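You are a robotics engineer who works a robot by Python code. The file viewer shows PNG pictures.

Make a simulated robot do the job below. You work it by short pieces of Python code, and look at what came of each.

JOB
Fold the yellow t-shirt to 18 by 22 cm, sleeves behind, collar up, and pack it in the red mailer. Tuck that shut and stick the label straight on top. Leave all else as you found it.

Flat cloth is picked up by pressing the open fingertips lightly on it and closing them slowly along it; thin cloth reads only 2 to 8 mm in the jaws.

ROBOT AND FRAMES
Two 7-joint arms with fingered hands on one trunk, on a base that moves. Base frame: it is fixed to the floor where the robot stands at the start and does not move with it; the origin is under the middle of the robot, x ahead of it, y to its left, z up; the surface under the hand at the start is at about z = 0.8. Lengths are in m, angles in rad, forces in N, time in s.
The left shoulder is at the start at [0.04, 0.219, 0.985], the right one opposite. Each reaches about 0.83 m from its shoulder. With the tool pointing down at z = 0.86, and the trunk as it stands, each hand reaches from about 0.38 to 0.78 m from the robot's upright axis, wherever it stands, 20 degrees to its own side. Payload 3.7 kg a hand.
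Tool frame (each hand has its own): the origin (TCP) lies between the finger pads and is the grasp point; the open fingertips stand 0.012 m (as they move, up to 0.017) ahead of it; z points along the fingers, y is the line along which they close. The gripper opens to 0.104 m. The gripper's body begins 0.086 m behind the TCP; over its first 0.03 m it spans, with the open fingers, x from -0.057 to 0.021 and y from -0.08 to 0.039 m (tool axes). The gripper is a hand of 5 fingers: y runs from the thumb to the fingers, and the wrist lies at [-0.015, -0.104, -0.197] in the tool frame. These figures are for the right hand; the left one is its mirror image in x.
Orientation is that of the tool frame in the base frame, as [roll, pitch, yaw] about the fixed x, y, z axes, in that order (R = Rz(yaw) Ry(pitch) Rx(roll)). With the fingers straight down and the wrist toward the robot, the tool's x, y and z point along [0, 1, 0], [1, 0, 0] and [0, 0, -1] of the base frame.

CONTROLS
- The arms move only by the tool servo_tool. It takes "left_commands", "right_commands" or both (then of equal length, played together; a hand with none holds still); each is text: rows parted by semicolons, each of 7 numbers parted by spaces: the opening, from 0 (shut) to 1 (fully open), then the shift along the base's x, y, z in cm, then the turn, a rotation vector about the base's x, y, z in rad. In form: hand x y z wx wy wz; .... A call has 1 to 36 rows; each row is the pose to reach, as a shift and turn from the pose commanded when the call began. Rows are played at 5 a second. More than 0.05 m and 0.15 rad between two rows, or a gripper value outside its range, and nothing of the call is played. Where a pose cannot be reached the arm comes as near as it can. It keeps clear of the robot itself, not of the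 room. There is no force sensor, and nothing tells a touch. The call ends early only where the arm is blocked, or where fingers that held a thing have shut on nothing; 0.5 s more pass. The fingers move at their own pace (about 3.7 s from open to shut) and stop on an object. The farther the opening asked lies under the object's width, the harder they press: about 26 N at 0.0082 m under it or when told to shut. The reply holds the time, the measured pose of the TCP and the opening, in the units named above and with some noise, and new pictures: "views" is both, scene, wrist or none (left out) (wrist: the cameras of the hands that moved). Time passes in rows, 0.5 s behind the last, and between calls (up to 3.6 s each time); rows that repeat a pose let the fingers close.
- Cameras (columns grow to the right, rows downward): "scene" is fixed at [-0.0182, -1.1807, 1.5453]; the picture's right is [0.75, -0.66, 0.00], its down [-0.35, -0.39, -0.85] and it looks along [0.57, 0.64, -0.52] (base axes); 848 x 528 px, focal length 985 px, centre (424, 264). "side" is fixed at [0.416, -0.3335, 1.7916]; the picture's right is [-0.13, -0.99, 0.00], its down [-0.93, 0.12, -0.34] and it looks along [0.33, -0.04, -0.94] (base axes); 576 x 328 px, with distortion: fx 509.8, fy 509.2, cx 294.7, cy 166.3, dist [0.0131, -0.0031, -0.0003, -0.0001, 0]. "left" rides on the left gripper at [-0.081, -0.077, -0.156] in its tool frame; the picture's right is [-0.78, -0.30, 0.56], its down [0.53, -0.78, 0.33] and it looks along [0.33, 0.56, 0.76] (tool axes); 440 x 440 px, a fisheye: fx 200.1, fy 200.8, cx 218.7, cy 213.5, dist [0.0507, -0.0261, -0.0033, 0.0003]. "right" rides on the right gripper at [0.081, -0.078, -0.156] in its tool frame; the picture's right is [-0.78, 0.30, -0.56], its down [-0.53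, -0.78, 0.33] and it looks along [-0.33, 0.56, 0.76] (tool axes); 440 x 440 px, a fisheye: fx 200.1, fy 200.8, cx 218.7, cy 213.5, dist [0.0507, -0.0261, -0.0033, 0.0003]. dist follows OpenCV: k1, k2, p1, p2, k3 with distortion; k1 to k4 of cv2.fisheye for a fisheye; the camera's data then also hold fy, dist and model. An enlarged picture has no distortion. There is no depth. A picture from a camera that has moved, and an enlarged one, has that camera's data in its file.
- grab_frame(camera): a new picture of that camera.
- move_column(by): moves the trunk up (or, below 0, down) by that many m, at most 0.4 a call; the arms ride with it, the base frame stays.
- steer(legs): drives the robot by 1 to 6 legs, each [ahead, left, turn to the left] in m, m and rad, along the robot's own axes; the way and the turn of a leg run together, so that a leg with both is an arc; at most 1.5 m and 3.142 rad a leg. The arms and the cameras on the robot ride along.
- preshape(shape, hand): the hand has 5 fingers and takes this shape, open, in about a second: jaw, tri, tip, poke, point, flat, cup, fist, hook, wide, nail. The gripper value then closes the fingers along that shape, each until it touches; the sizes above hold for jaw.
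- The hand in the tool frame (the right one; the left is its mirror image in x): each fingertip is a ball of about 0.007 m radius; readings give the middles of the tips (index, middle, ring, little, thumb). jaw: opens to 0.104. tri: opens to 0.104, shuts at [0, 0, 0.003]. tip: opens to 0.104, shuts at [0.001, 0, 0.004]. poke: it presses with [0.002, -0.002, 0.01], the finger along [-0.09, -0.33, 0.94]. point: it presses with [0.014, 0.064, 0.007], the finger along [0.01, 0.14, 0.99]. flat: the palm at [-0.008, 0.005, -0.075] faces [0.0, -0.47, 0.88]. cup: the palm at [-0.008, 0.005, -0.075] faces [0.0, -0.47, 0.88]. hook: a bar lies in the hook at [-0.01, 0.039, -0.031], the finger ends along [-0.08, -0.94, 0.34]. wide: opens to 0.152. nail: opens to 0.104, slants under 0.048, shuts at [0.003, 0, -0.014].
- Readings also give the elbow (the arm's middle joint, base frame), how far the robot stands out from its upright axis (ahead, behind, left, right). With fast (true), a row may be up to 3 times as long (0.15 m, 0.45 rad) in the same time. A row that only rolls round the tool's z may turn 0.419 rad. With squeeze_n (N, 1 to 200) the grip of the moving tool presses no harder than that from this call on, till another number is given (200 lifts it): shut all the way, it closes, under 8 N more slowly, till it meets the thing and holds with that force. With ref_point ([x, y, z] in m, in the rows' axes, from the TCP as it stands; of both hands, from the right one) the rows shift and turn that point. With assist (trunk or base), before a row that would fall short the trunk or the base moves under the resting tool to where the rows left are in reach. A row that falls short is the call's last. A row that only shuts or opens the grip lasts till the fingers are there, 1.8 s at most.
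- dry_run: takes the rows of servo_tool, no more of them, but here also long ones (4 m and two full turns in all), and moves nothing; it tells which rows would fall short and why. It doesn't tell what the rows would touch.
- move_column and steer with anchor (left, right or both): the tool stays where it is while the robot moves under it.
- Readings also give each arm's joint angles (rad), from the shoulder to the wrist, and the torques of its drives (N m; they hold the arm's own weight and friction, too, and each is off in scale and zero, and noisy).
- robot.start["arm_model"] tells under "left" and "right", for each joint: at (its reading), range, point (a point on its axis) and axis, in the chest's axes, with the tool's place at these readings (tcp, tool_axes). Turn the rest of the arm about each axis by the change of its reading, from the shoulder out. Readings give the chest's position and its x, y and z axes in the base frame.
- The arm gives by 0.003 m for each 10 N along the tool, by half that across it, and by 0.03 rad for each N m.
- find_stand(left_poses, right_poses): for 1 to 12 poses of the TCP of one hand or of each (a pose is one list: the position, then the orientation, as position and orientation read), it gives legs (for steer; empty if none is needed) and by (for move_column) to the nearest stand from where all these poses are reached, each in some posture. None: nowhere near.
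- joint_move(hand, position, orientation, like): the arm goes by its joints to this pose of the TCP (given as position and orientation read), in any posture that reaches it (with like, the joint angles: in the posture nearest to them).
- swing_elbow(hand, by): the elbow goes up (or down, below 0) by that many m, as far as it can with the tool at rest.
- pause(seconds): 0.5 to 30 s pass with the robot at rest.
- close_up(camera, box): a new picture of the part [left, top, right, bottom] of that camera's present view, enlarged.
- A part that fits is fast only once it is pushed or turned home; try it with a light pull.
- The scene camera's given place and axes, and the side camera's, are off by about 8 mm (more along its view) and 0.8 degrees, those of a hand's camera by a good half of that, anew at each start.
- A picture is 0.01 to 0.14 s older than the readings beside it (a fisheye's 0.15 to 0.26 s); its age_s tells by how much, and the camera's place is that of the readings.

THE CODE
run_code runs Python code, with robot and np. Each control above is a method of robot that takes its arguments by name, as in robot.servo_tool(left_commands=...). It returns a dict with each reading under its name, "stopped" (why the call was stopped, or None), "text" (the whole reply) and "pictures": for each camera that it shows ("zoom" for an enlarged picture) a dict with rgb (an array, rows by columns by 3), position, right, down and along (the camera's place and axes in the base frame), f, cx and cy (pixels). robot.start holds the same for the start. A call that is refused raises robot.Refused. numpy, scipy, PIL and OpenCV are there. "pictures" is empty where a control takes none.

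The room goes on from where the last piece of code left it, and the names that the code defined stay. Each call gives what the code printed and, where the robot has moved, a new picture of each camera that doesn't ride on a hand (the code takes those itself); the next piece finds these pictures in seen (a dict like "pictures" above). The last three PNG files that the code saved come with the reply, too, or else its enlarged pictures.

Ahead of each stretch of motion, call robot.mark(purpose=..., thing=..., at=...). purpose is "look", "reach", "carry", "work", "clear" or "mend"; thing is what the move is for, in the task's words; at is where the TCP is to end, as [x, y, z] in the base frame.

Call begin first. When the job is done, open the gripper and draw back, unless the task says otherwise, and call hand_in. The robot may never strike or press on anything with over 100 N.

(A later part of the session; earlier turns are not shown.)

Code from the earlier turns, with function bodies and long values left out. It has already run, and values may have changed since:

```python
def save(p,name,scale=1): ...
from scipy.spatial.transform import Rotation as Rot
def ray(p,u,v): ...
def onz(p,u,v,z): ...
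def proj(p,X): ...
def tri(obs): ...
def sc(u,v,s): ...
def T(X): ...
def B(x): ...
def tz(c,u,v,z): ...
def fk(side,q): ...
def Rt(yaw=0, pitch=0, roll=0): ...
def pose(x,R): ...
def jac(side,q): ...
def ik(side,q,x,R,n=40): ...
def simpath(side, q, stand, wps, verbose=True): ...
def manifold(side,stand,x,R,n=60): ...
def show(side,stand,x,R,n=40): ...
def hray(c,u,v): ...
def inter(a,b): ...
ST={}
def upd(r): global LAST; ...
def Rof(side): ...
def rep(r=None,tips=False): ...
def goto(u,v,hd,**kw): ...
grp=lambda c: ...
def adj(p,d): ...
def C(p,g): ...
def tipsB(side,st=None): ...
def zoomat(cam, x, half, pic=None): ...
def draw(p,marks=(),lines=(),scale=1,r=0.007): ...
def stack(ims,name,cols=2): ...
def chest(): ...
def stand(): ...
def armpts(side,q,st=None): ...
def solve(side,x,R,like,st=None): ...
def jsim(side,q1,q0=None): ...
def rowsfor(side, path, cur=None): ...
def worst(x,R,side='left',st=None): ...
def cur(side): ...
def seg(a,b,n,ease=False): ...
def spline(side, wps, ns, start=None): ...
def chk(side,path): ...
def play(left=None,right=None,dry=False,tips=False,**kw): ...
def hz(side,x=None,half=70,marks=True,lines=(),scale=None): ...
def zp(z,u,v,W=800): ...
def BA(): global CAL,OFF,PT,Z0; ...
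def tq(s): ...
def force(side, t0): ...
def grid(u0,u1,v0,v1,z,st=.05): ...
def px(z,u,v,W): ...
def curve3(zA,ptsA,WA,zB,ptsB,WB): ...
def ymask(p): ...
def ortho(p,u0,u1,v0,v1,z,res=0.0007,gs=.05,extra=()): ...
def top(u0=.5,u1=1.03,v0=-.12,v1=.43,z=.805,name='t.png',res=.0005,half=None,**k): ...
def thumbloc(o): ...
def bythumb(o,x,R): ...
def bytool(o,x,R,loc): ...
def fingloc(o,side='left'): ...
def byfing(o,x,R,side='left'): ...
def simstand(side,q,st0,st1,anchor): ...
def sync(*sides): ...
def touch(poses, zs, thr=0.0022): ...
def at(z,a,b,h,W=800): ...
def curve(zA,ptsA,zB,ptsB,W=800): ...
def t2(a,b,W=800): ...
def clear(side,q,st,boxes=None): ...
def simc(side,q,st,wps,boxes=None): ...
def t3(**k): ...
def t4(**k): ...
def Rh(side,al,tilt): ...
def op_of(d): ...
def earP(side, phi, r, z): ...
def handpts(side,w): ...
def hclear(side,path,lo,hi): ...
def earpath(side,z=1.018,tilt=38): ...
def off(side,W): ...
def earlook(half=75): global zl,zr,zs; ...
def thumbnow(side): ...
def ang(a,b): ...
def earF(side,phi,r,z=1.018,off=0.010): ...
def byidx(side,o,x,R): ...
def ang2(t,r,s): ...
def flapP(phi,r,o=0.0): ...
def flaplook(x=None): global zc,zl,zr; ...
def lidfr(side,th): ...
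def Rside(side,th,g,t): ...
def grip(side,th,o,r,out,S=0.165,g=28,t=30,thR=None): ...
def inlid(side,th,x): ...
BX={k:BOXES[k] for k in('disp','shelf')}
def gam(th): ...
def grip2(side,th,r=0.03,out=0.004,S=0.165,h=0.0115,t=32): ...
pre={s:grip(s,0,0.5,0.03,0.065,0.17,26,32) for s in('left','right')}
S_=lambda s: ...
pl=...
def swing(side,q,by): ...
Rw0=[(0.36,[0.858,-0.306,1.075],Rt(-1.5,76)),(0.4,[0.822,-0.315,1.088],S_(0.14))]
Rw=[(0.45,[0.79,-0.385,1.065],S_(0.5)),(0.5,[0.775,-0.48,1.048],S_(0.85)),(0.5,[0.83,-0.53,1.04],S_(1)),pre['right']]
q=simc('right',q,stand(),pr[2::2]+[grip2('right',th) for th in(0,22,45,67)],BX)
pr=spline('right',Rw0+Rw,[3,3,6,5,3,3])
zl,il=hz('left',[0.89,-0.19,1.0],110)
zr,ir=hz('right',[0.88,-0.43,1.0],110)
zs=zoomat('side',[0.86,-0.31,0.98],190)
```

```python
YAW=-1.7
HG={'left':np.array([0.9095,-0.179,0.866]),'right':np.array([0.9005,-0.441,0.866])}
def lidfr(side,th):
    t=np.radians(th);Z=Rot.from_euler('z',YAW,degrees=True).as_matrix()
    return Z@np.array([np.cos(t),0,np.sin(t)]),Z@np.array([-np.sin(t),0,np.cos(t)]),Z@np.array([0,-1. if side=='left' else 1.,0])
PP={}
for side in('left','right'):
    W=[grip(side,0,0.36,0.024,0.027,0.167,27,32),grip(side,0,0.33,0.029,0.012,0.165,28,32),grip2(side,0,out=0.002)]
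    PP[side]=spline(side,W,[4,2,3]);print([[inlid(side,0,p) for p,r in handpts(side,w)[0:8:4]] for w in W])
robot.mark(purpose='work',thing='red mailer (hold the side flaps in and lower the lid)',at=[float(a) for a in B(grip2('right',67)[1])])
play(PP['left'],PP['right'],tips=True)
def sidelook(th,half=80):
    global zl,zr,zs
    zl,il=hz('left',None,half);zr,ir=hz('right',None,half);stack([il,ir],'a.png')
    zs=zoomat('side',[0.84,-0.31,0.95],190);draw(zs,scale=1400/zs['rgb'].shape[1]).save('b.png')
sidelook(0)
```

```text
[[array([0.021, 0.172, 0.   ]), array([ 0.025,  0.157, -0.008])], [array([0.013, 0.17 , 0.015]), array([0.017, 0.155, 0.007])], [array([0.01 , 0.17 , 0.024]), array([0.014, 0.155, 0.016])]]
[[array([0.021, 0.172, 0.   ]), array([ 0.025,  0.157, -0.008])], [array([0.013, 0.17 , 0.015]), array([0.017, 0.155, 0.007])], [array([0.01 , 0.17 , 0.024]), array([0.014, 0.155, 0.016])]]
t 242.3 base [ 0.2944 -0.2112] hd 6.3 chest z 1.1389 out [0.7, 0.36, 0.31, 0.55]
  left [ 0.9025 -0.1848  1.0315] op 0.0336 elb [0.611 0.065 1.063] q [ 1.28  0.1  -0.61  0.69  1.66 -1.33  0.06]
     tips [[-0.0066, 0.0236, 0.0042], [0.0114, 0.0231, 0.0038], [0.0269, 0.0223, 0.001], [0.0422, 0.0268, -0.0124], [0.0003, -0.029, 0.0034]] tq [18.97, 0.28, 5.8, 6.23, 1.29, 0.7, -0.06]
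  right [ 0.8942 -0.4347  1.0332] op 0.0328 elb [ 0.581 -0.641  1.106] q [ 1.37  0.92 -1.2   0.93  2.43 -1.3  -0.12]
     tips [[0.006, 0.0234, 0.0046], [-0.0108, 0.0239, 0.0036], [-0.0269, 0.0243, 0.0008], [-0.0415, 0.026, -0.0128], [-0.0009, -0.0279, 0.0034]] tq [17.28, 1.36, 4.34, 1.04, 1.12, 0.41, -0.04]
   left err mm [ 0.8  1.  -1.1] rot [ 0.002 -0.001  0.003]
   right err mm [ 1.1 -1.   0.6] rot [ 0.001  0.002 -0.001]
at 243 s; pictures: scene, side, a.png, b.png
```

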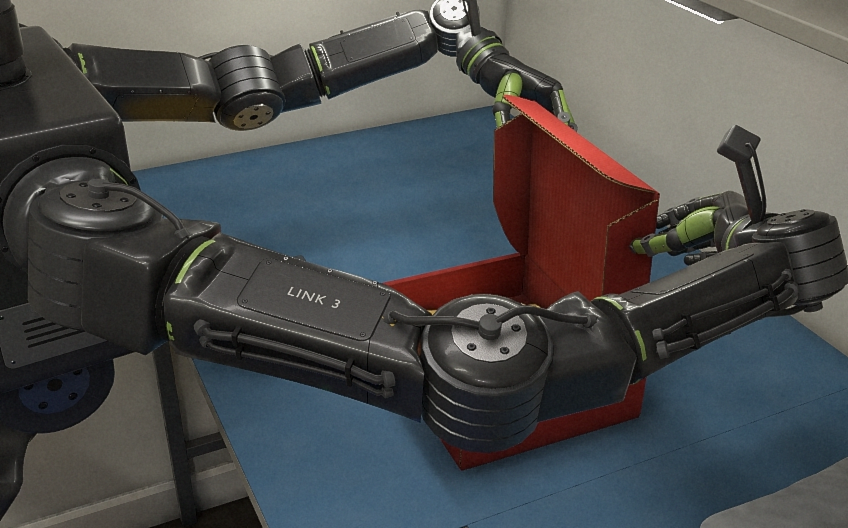

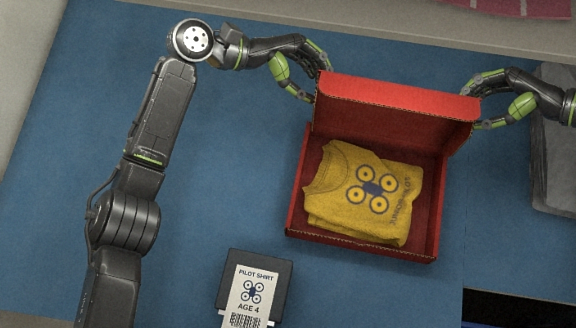

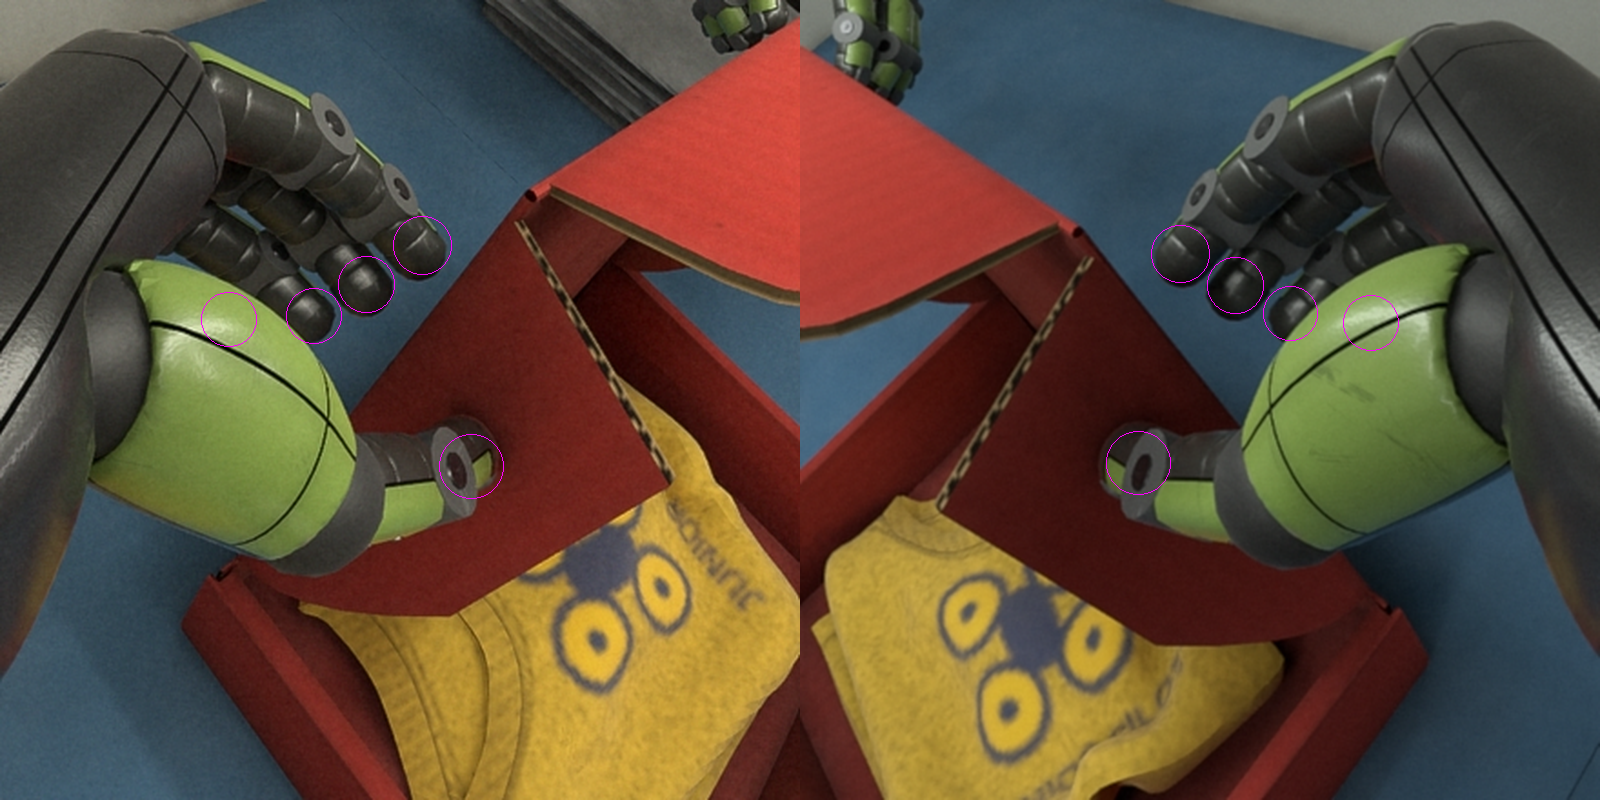

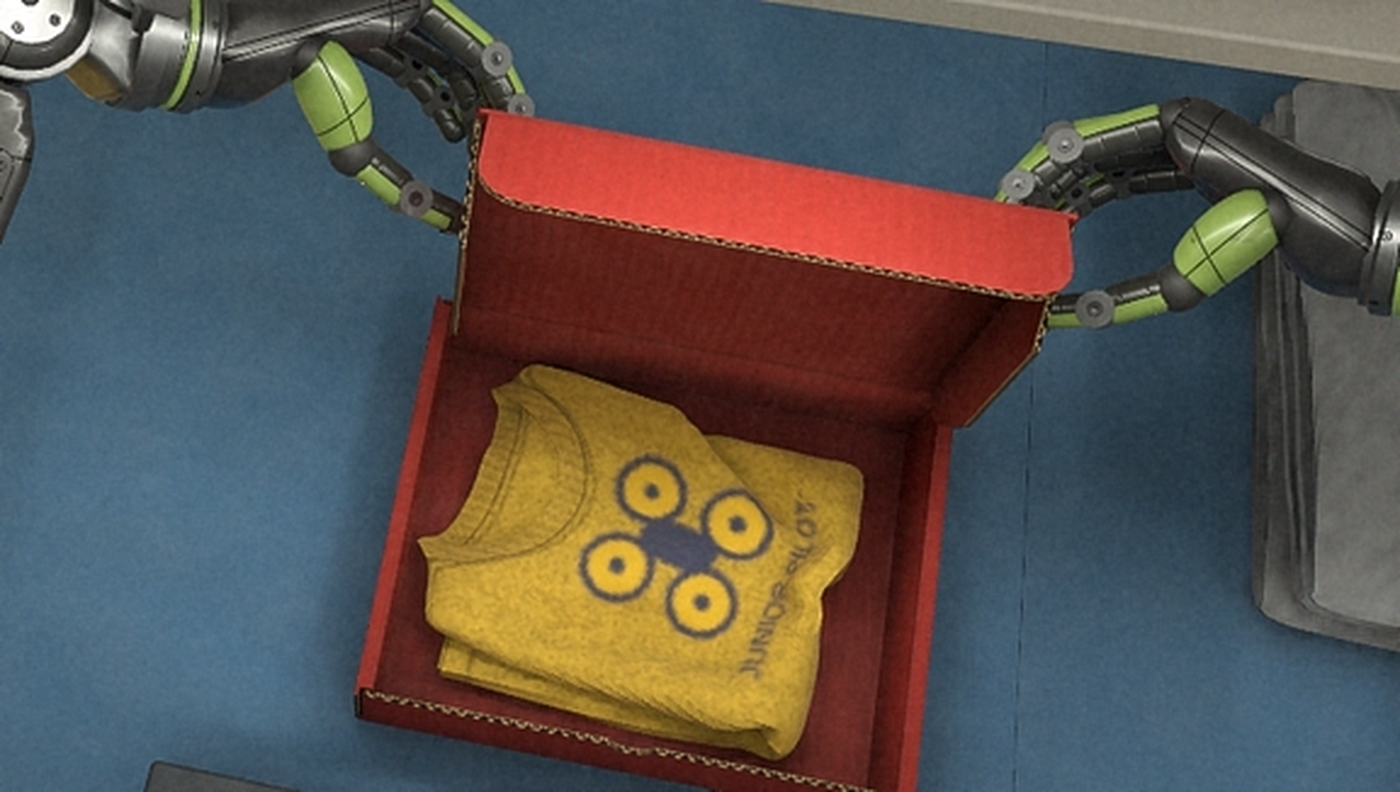

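```python
for n,z_,pts in(('left',zl,[((530,195),1.086),((520,224),1.079),((672,483),1.058),((456,613),0.958),((208,578),0.866)]),('right',zr,[((277,230),1.086),((288,260),1.079),((140,508),1.058),((357,642),0.958),((600,608),0.866)])):
    print(n);print(np.array([np.r_[at(z_,*p,h),inlid(n,0,at(z_,*p,h))] for p,h in pts]))
X=np.array([at(zs,*p,h,1400) for p,h in [((476,122),1.079),((459,237),1.058),((1040,348),1.058),((1074,216),1.086),((440,299),0.866),((952,428),0.866),((359,688),0.866)]]);print(X)
print([inlid('left',0,x) for x in X[:2]],[inlid('right',0,x) for x in X[2:4]])
```

```text
left
[[ 0.9009 -0.1833  1.086  -0.008   0.22    0.005 ]
 [ 0.8994 -0.1836  1.079  -0.01    0.213   0.005 ]
 [ 0.848  -0.1829  1.058  -0.061   0.192   0.006 ]
 [ 0.8522 -0.1848  0.958  -0.057   0.092   0.008 ]
 [ 0.9141 -0.1709  0.866   0.004   0.     -0.008 ]]
right
[[ 0.8882 -0.4415  1.086  -0.012   0.22   -0.001 ]
 [ 0.8865 -0.4415  1.079  -0.014   0.213  -0.001 ]
 [ 0.8369 -0.4365  1.058  -0.064   0.192   0.003 ]
 [ 0.8404 -0.4357  0.958  -0.06    0.092   0.004 ]
 [ 0.8987 -0.4524  0.866  -0.001   0.     -0.011 ]]
[[ 0.8994 -0.1823  1.079 ]
 [ 0.8536 -0.1824  1.058 ]
 [ 0.8418 -0.4369  1.058 ]
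 [ 0.8919 -0.4398  1.086 ]
 [ 0.91   -0.1717  0.866 ]
 [ 0.8798 -0.4525  0.866 ]
 [ 0.6901 -0.1635  0.866 ]]
[array([-0.01 ,  0.213,  0.004]), array([-0.056,  0.192,  0.005])] [array([-0.059,  0.192,  0.002]), array([-0.009,  0.22 ,  0.001])]
at 243 s; pictures: none, as the robot has not moved
```

```python
PP={s:[grip2(s,th,out=o) for th,o in((2,0.001),(7,0),(14,0),(22,0),(29,0),(35,0),(38,0))] for s in('left','right')}
print(chk('left',PP['left']))
play(PP['left'],PP['right'],tips=True);sidelook(38,90)
```

```text
(np.float64(0.023), 0.146)
t 245.0 base [ 0.2944 -0.2112] hd 6.3 chest z 1.1376 out [0.59, 0.36, 0.39, 0.59]
  left [ 0.8004 -0.1899  0.9944] op 0.0406 elb [0.537 0.134 0.955] q [ 0.87  0.34 -0.6   1.53  1.6  -1.1  -0.23]
     tips [[-0.0071, 0.0266, 0.0043], [0.0107, 0.0257, 0.0037], [0.0271, 0.0271, -0.0004], [0.0419, 0.0289, -0.0122], [-0.0015, -0.0289, 0.0024]] tq [14.58, 1.0, 6.55, 4.91, 0.88, 0.67, -0.15]
  right [ 0.7928 -0.4226  0.994 ] op 0.0386 elb [ 0.474 -0.713  1.094] q [ 1.01  1.31 -1.05  1.62  2.61 -0.89 -0.82]
     tips [[0.0062, 0.026, 0.0044], [-0.0111, 0.027, 0.0039], [-0.0269, 0.0265, -0.0005], [-0.0426, 0.0295, -0.013], [0.0008, -0.0278, 0.0022]] tq [12.11, 5.88, 4.8, 0.44, 0.71, 0.4, 0.0]
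   left err mm [-0.4  1.2  1.6] rot [0.001 0.001 0.004]
   right err mm [ 0.  -0.1  1.2] rot [ 0.002 -0.003  0.002]
at 245 s; pictures: scene, side, a.png, b.png
```

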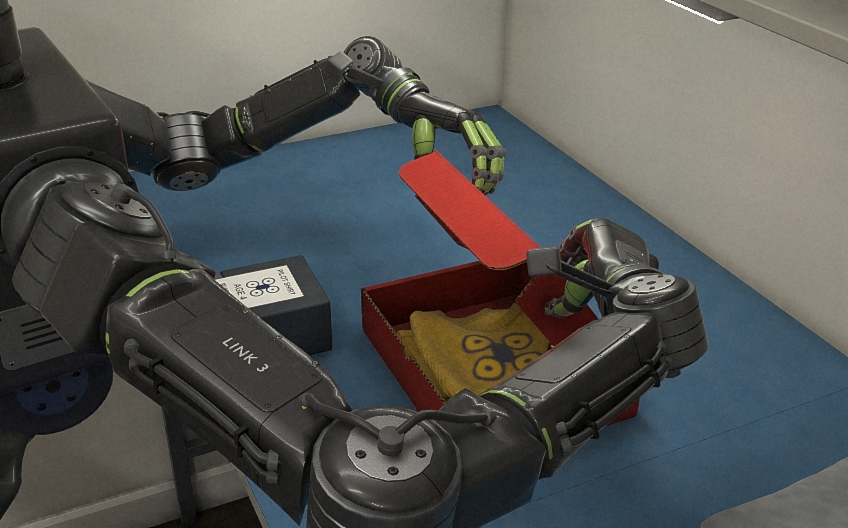

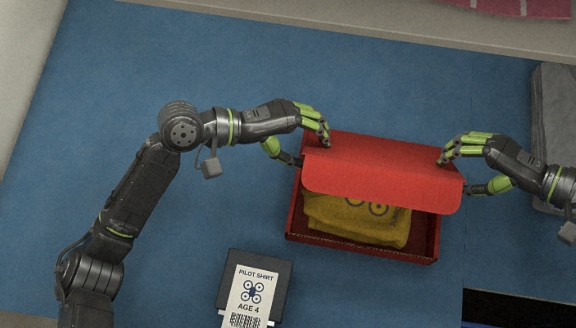

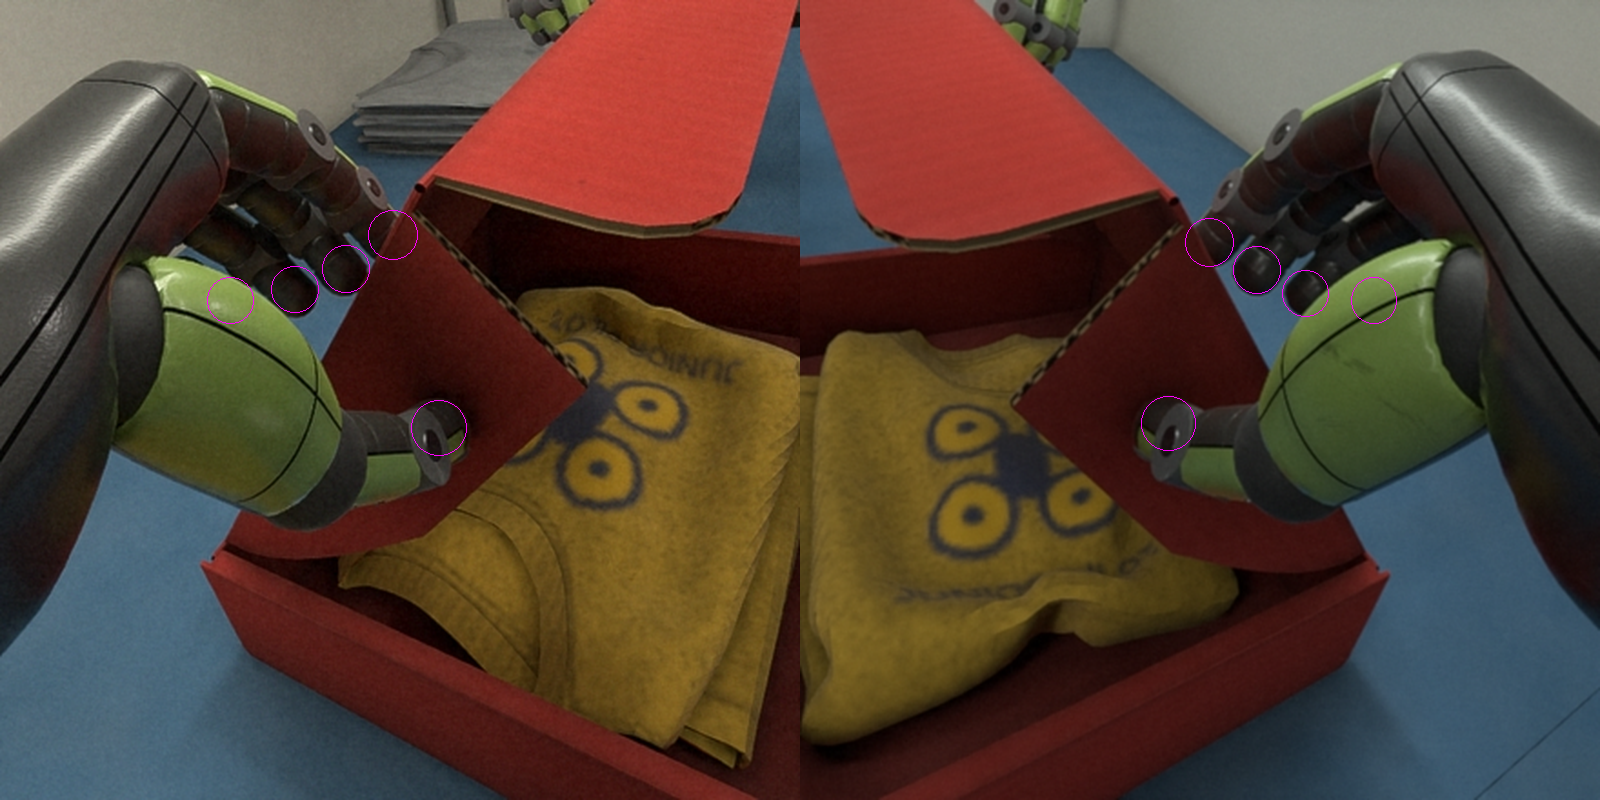

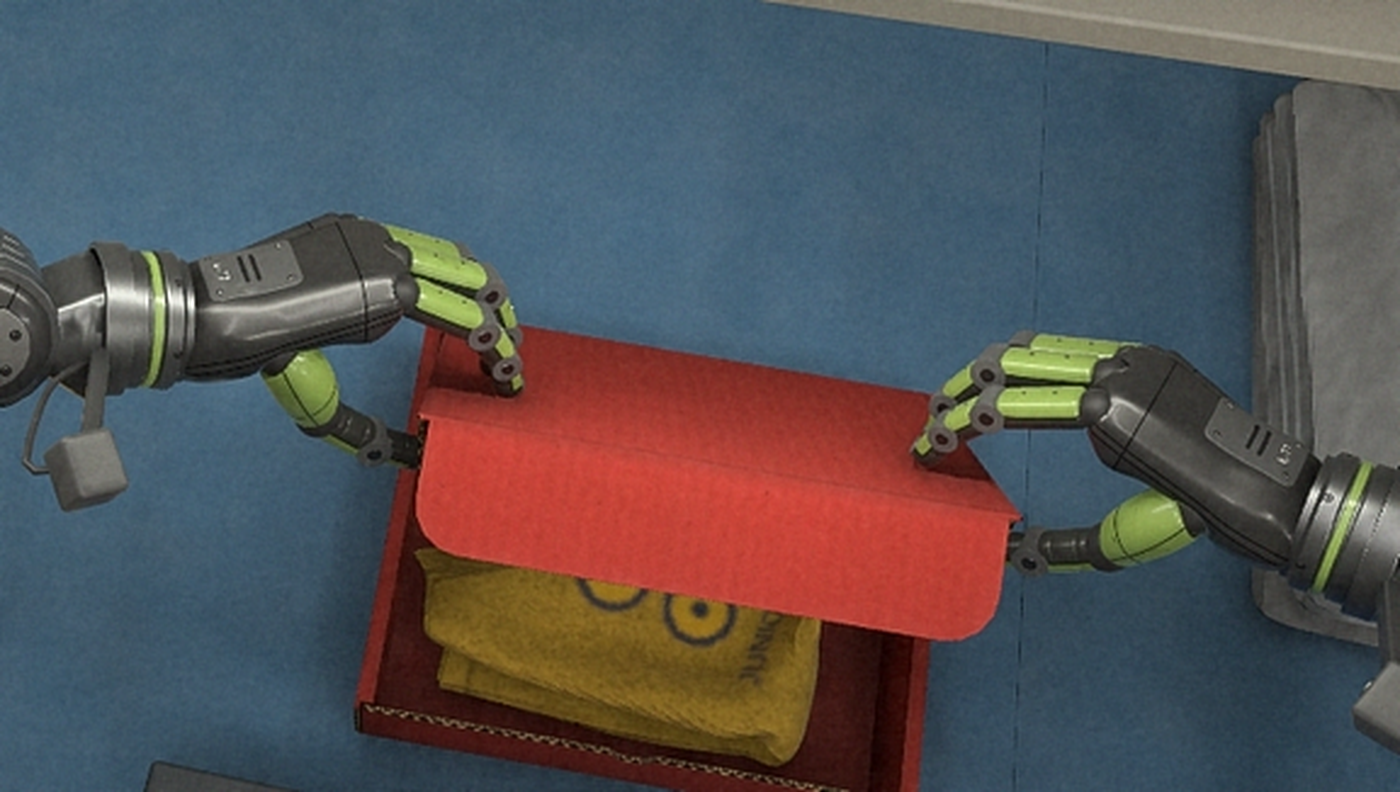

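```python
for n,z_,pts in(('left',zl,[((420,188),0.866+0.22*.788),((588,385),0.985),((422,537),0.907),((203,565),0.866),((500,715),0.866),((520,700),0.866)]),('right',zr,[((373,200),0.866+0.22*.788),((212,405),0.985),((372,553),0.907),((588,575),0.866),((300,727),0.866),((285,708),0.866)])):
    print(n);print(np.array([np.r_[at(z_,*p,h),inlid(n,38,at(z_,*p,h))] for p,h in pts]))
a,ia=hz('left',HG['left']+[-0.06,0,0.02],35,marks=False);b,ib=hz('right',HG['right']+[-0.06,0,0.02],35,marks=False);stack([ia,ib],'a.png')
print(np.array([at(zs,*p,h,1400) for p,h in [((419,415),1.039),((1020,518),1.039),((358,703),0.866)]]))
```

```text
left
[[ 0.7806 -0.1865  1.0394  0.005   0.216   0.011 ]
 [ 0.7499 -0.1917  0.985  -0.052   0.192   0.017 ]
 [ 0.8093 -0.1871  0.907  -0.053   0.094   0.011 ]
 [ 0.9098 -0.1686  0.866  -0.      0.     -0.01  ]
 [ 0.7794 -0.1644  0.866  -0.103   0.08   -0.011 ]
 [ 0.7752 -0.1707  0.866  -0.106   0.083  -0.004 ]]
right
[[ 0.7679 -0.4302  1.0394  0.002   0.218   0.007 ]
 [ 0.7389 -0.4242  0.985  -0.054   0.194   0.012 ]
 [ 0.7957 -0.4282  0.907  -0.058   0.097   0.01  ]
 [ 0.8932 -0.4483  0.866  -0.006   0.004  -0.008 ]
 [ 0.7672 -0.4479  0.866  -0.105   0.082  -0.011 ]
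 [ 0.7652 -0.441   0.866  -0.107   0.083  -0.004 ]]
[[ 0.7755 -0.1772  1.039 ]
 [ 0.7704 -0.4379  1.039 ]
 [ 0.6824 -0.1642  0.866 ]]
at 245 s; pictures: a.png
```

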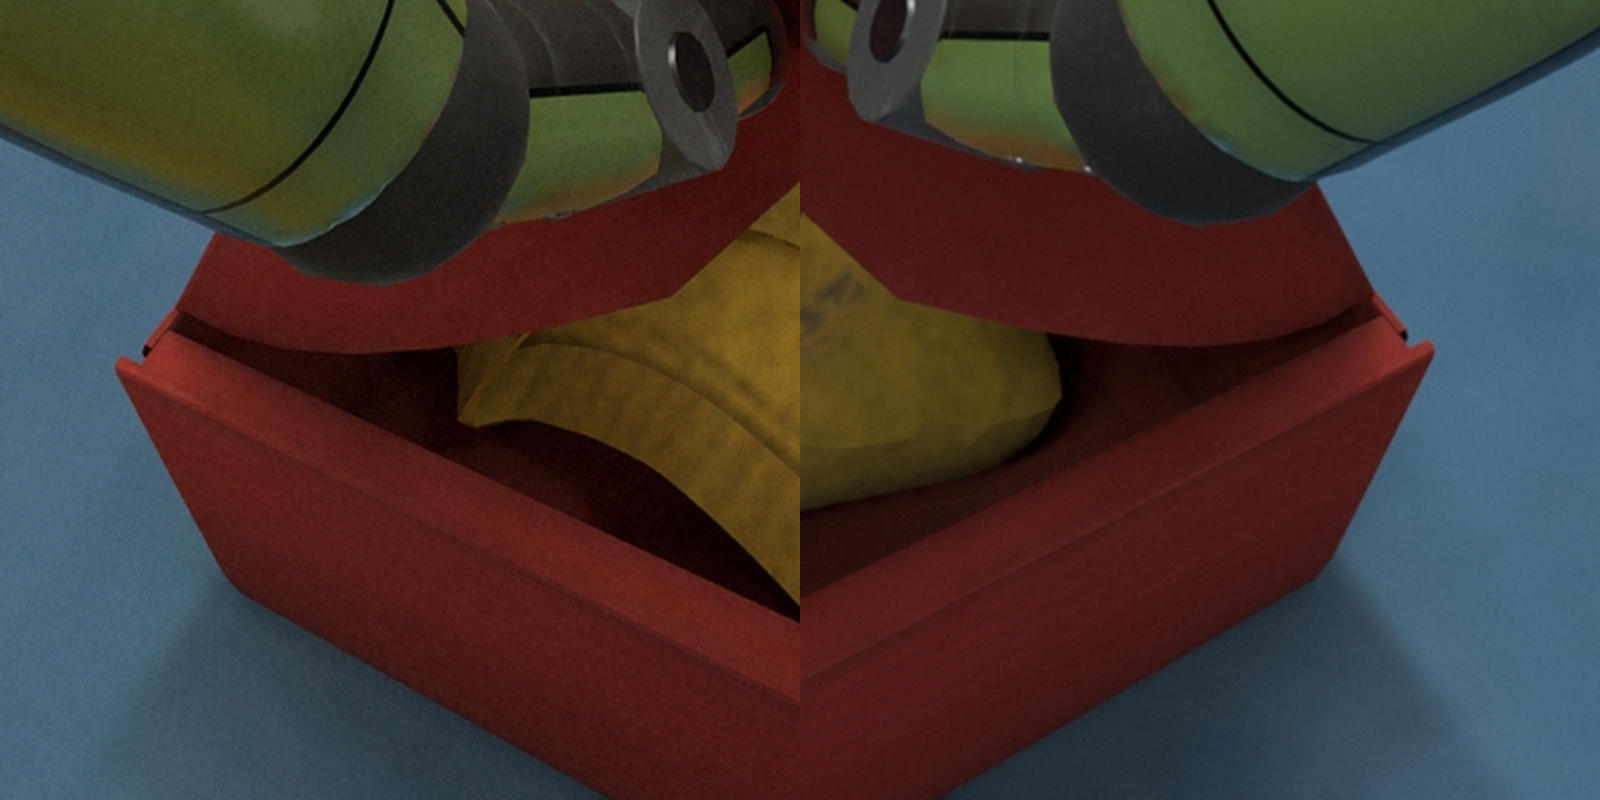

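```python
PP={s:[grip2(s,th,out=0) for th in(42,48,54,60,65,69,71)] for s in('left','right')}
for s in PP: simc(s,np.array(ST[s+'_joint angles']),stand(),PP[s][2::2],BX)
play(PP['left'],PP['right'],dry=True)
play(PP['left'],PP['right'],tips=True);sidelook(71,100)
```

```text
left [ 0.77 -0.19  0.96] err 0.000 0.00 elb [0.5  0.14 0.92] maxv 0.14 wr [0.73 0.01 1.05] [ 0.7  0.4 -0.6  1.7  1.5 -1.  -0.5]
left [ 0.75 -0.2   0.93] err 0.000 0.00 elb [0.48 0.15 0.91] maxv 0.15 wr [0.7  0.   1.02] [ 0.6  0.4 -0.6  1.8  1.5 -0.9 -0.7]
left [ 0.75 -0.2   0.91] err 0.000 0.00 elb [0.46 0.15 0.9 ] maxv 0.15 wr [ 0.69 -0.    1.  ] [ 0.6  0.4 -0.6  1.8  1.5 -0.9 -0.8]
right [ 0.76 -0.42  0.96] err 0.000 0.00 elb [ 0.44 -0.73  1.1 ] maxv -0.72 wr [ 0.71 -0.62  1.05] [ 0.8  1.4 -1.   1.8  2.8 -0.7 -1.3]
right [ 0.75 -0.42  0.93] err 0.003 0.02 elb [ 0.43 -0.73  1.1 ] maxv -0.73 wr [ 0.68 -0.61  1.02] [ 0.5  1.5 -0.8  1.9  2.8 -0.6 -1.6]
right [ 0.74 -0.41  0.91] err 0.000 0.00 elb [ 0.42 -0.73  1.09] maxv -0.73 wr [ 0.67 -0.61  1.  ] [ 0.2  1.4 -0.5  1.9  2.8 -0.6 -1.8]
7 rows {'left': (np.float64(0.017), 0.109), 'right': (np.float64(0.017), 0.109)} ['every row is in reach', 'left fingertips at the last pose, as now bent (base frame): [[0.657, -0.423, 0.926], [0.674, -0.421, 0.927], [0.689, -0.419, 0.933], [0.703, -0.413, 0.945], [0.664, -0.378, 0.893]]'] worst elbow v 0.234
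t 246.9 base [ 0.2944 -0.2112] hd 6.3 chest z 1.1374 out [0.51, 0.36, 0.41, 0.6]
  left [ 0.7484 -0.1964  0.9143] op 0.0496 elb [0.461 0.151 0.898] q [ 0.56  0.43 -0.62  1.83  1.46 -0.89 -0.8 ]
     tips [[-0.0063, 0.0319, 0.0041], [0.0109, 0.0303, 0.0037], [0.0285, 0.0292, 0.0002], [0.0431, 0.032, -0.0112], [-0.0004, -0.0339, 0.0026]] tq [10.52, 1.88, 5.12, 5.98, 0.91, 0.68, -0.08]
  right [ 0.7411 -0.4145  0.9138] op 0.0484 elb [ 0.419 -0.731  1.094] q [ 0.36  1.44 -0.71  1.9   2.88 -0.6  -1.82]
     tips [[0.0056, 0.031, 0.0039], [-0.0112, 0.0312, 0.0033], [-0.0269, 0.0321, -0.0004], [-0.042, 0.0331, -0.0122], [-0.0002, -0.0345, 0.0027]] tq [9.1, 12.08, 4.88, 1.28, 0.68, -0.48, 0.02]
   left err mm [-0.7  0.6  0.7] rot [ 0.002  0.001 -0.002]
   right err mm [-0.3 -0.9  0.2] rot [0.    0.    0.002]
at 247 s; pictures: scene, side, a.png, b.png
```

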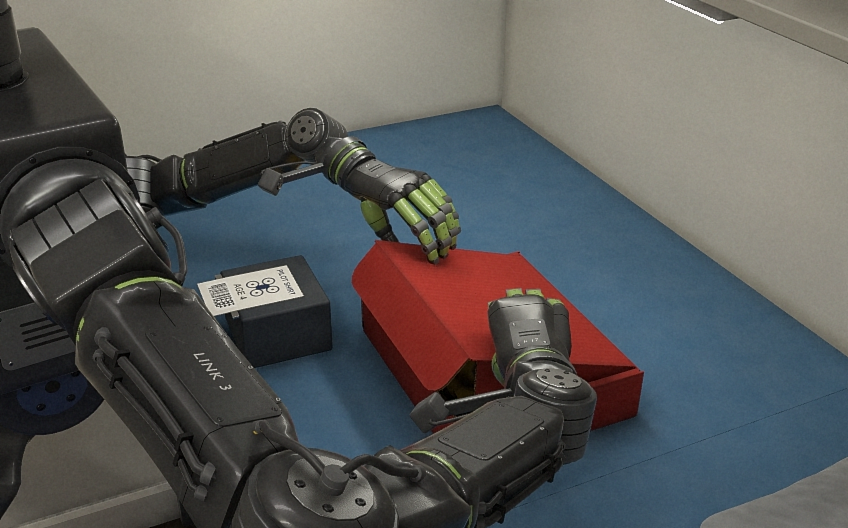

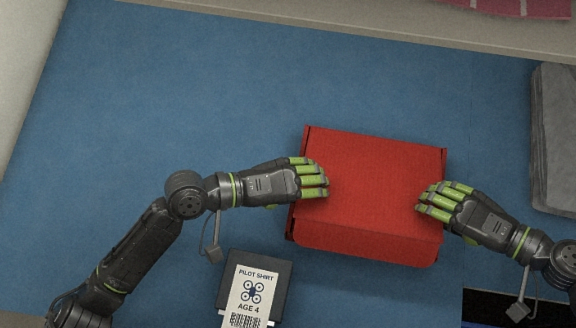

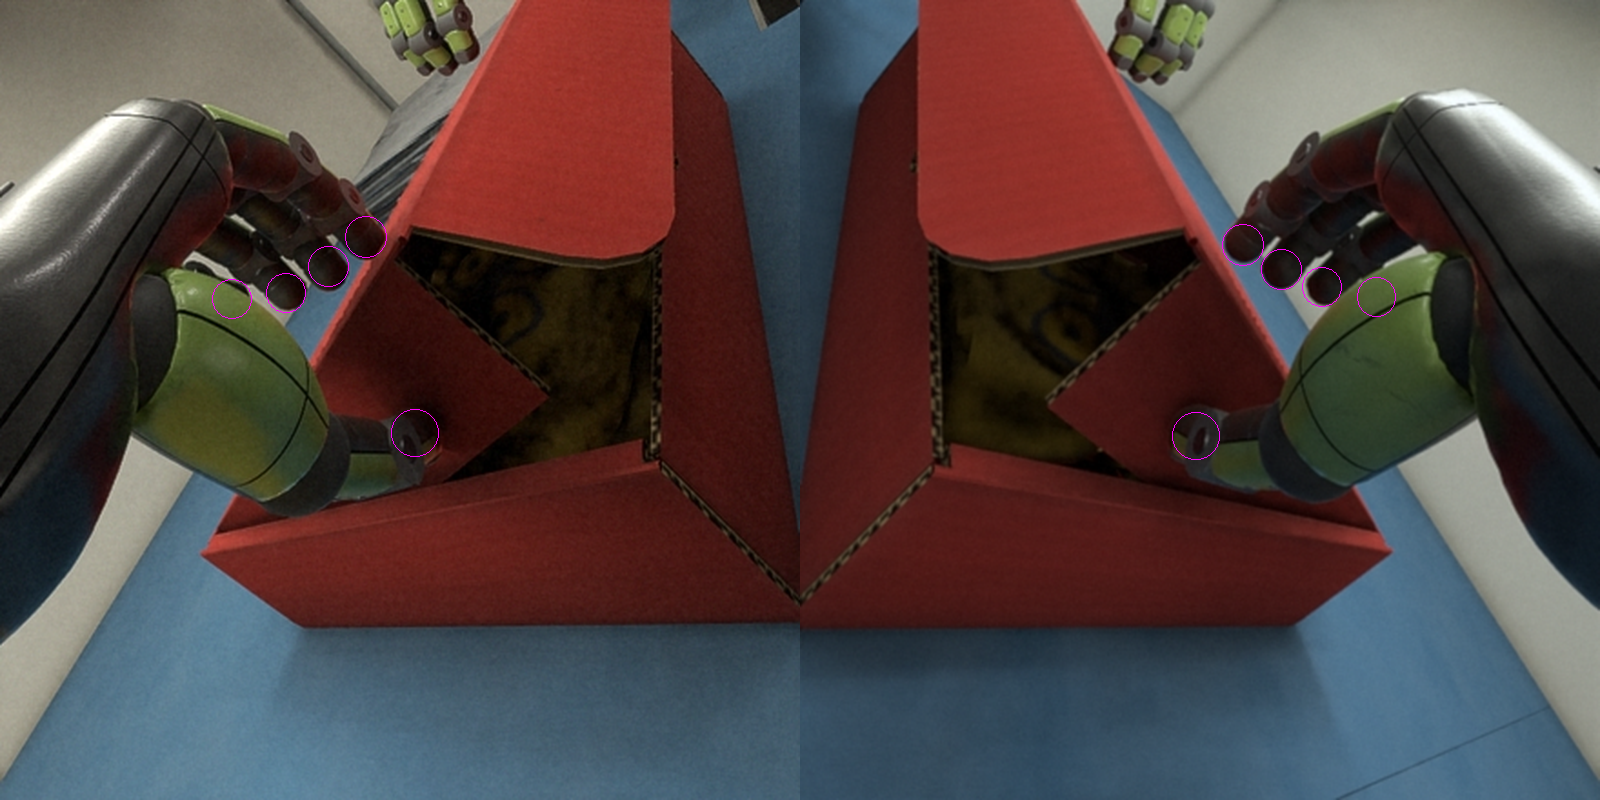

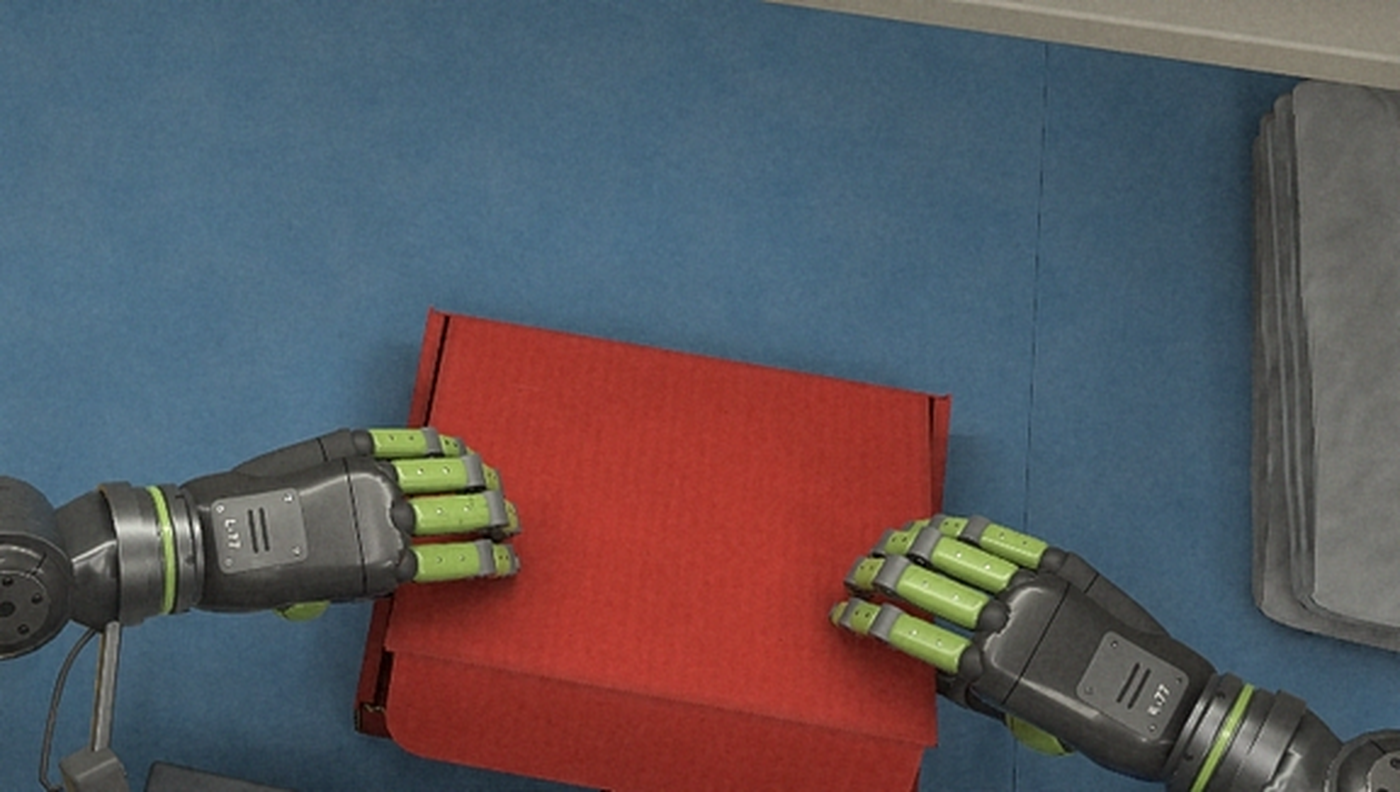

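```python
PP={}
for side,s in(('left',1),('right',-1)):
    o,x,R=cur(side);F=x+T(R@np.array([-0.006*s,0.007+0.052*o,0.004]));print(F)
    R2=B(np.eye(3)).T if False else Rot.from_rotvec(B([s*np.radians(9),0,0])).as_matrix()@R
    W=[byidx(side,0.64,F,R2),byidx(side,0.7,F+[0,s*0.002,0.013],R2)]
    print([np.round(w[1]+T(w[2]@thumbloc(w[0])),3) for w in W]);PP[side]=spline(side,W,[3,2])
robot.mark(purpose='clear',thing='red mailer (side flaps)',at=[float(a) for a in B(PP['right'][-1][1])])
play(PP['left'],PP['right']);sidelook(71,100)
```

```text
[ 0.7505 -0.225   0.9292]
[array([ 0.74 , -0.153,  0.891]), array([ 0.739, -0.146,  0.901])]
[ 0.7445 -0.3856  0.9292]
[array([ 0.731, -0.457,  0.891]), array([ 0.729, -0.464,  0.901])]
t 248.5 base [ 0.2944 -0.2112] hd 6.3 chest z 1.1374 out [0.51, 0.36, 0.43, 0.6]
  left [ 0.7464 -0.1823  0.925 ] op 0.0731 elb [0.48  0.165 0.919] q [ 0.66  0.47 -0.66  1.89  1.35 -0.99 -0.65]
  right [ 0.7382 -0.428   0.9258] op 0.0753 elb [ 0.413 -0.733  1.117] q [ 0.47  1.52 -0.74  1.97  2.62 -0.58 -1.56]
   left err mm [-0.4  0.2 -0.2] rot [-0.002 -0.    -0.001]
   right err mm [-0.4 -0.2  0.6] rot [ 0.001 -0.     0.003]
at 248 s; pictures: scene, side, a.png, b.png
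```

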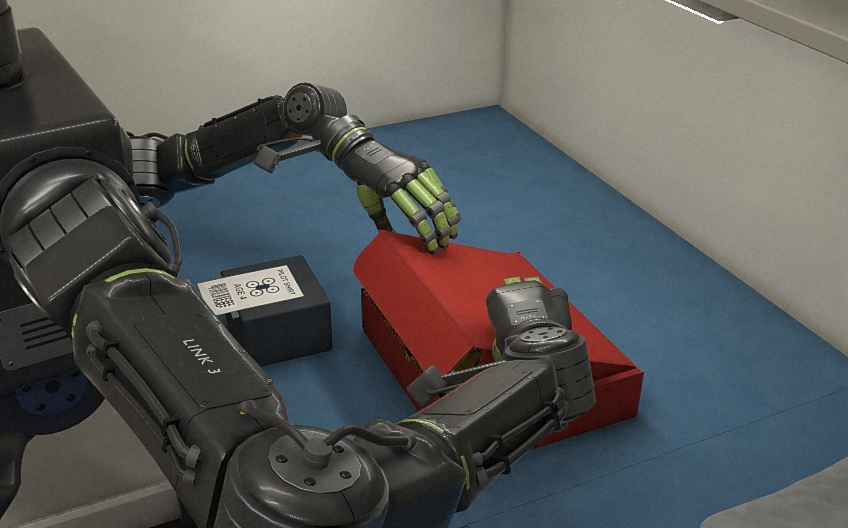

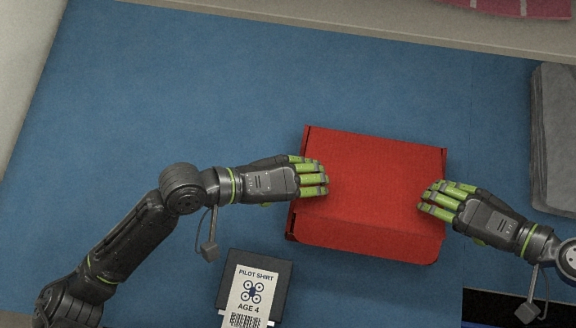

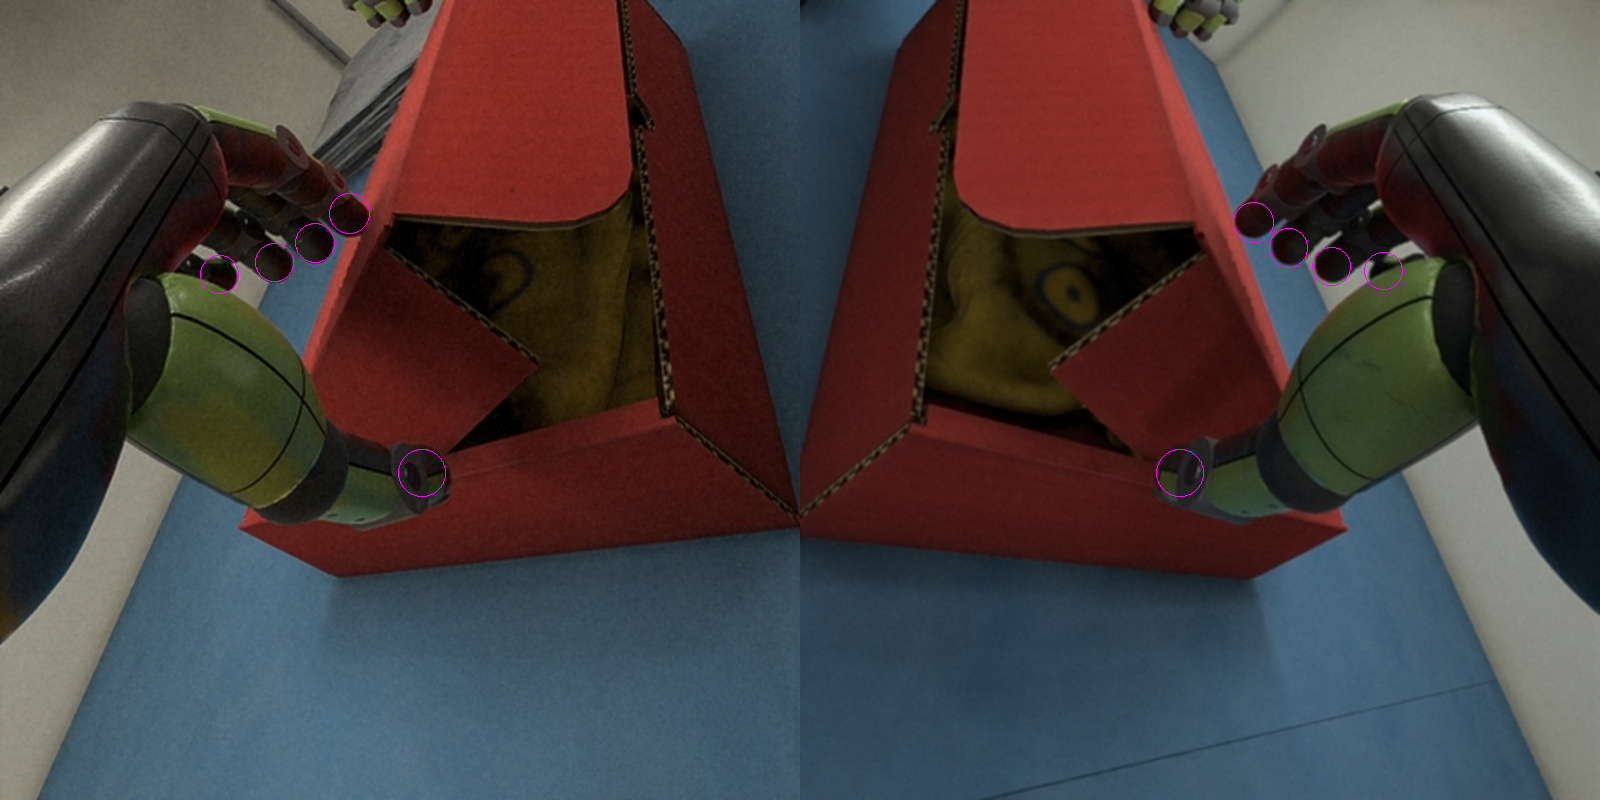

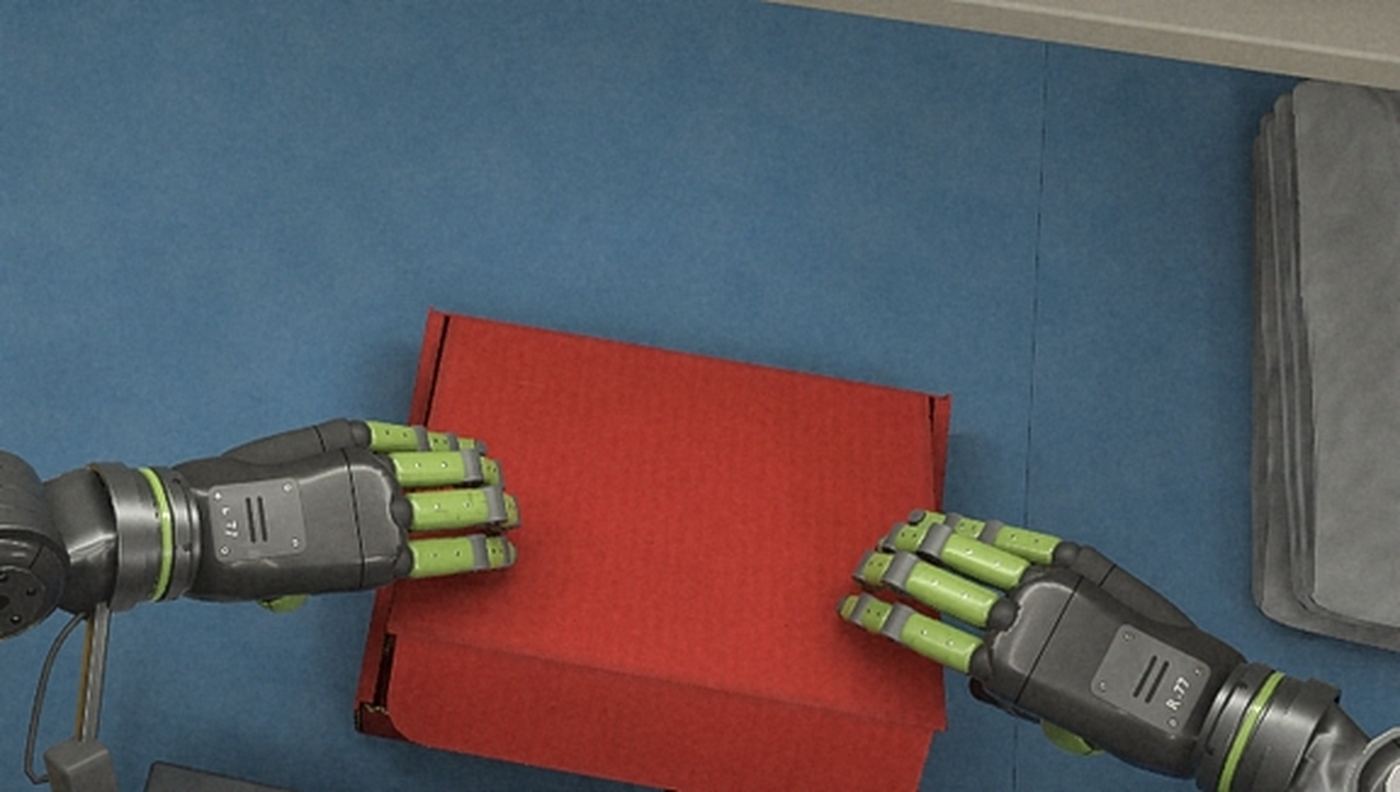

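```python
import inspect
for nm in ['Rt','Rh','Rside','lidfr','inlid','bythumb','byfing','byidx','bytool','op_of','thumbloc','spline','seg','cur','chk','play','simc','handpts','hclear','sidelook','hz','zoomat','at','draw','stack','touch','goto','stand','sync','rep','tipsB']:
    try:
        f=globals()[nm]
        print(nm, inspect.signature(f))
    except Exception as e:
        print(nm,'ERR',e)
print(HG, YAW)
print(BX)
sidelook(23,0.2)
```

```text
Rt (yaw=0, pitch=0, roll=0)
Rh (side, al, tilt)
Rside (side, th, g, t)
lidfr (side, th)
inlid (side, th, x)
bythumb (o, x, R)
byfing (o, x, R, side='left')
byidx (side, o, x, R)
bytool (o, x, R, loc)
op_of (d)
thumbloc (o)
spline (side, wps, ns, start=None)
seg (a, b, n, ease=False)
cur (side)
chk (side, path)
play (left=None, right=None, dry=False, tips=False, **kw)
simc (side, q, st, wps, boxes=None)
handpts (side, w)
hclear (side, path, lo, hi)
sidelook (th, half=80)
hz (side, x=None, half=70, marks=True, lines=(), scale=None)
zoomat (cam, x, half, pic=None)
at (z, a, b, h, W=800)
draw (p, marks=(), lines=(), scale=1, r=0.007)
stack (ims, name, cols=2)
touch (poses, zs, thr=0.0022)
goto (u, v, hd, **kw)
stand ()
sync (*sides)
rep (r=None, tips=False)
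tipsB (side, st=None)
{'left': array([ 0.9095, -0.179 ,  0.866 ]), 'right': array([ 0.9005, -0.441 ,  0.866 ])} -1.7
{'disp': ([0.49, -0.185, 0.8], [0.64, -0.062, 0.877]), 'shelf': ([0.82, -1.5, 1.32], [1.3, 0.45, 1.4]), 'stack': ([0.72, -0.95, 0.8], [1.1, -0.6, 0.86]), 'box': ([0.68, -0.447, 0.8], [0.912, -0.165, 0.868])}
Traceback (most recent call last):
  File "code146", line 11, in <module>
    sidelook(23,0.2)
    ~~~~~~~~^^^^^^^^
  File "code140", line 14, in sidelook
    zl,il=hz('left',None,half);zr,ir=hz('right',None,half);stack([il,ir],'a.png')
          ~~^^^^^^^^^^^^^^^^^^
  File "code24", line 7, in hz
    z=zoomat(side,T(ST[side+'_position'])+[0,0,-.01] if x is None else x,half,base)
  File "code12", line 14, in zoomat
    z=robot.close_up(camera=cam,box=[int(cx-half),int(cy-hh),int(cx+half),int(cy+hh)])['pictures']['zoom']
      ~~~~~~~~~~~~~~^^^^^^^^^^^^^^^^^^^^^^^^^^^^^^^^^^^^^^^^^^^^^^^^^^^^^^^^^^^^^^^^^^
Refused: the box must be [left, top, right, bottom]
at 248 s; pictures: none, as the robot has not moved
```

```python
sidelook(23,110)
z=zoomat('scene',[0.76,-0.31,0.88],130)
from PIL import Image
Image.fromarray(z['rgb']).save('c.png')
```

```text
at 248 s; pictures: a.png, b.png, c.png
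```

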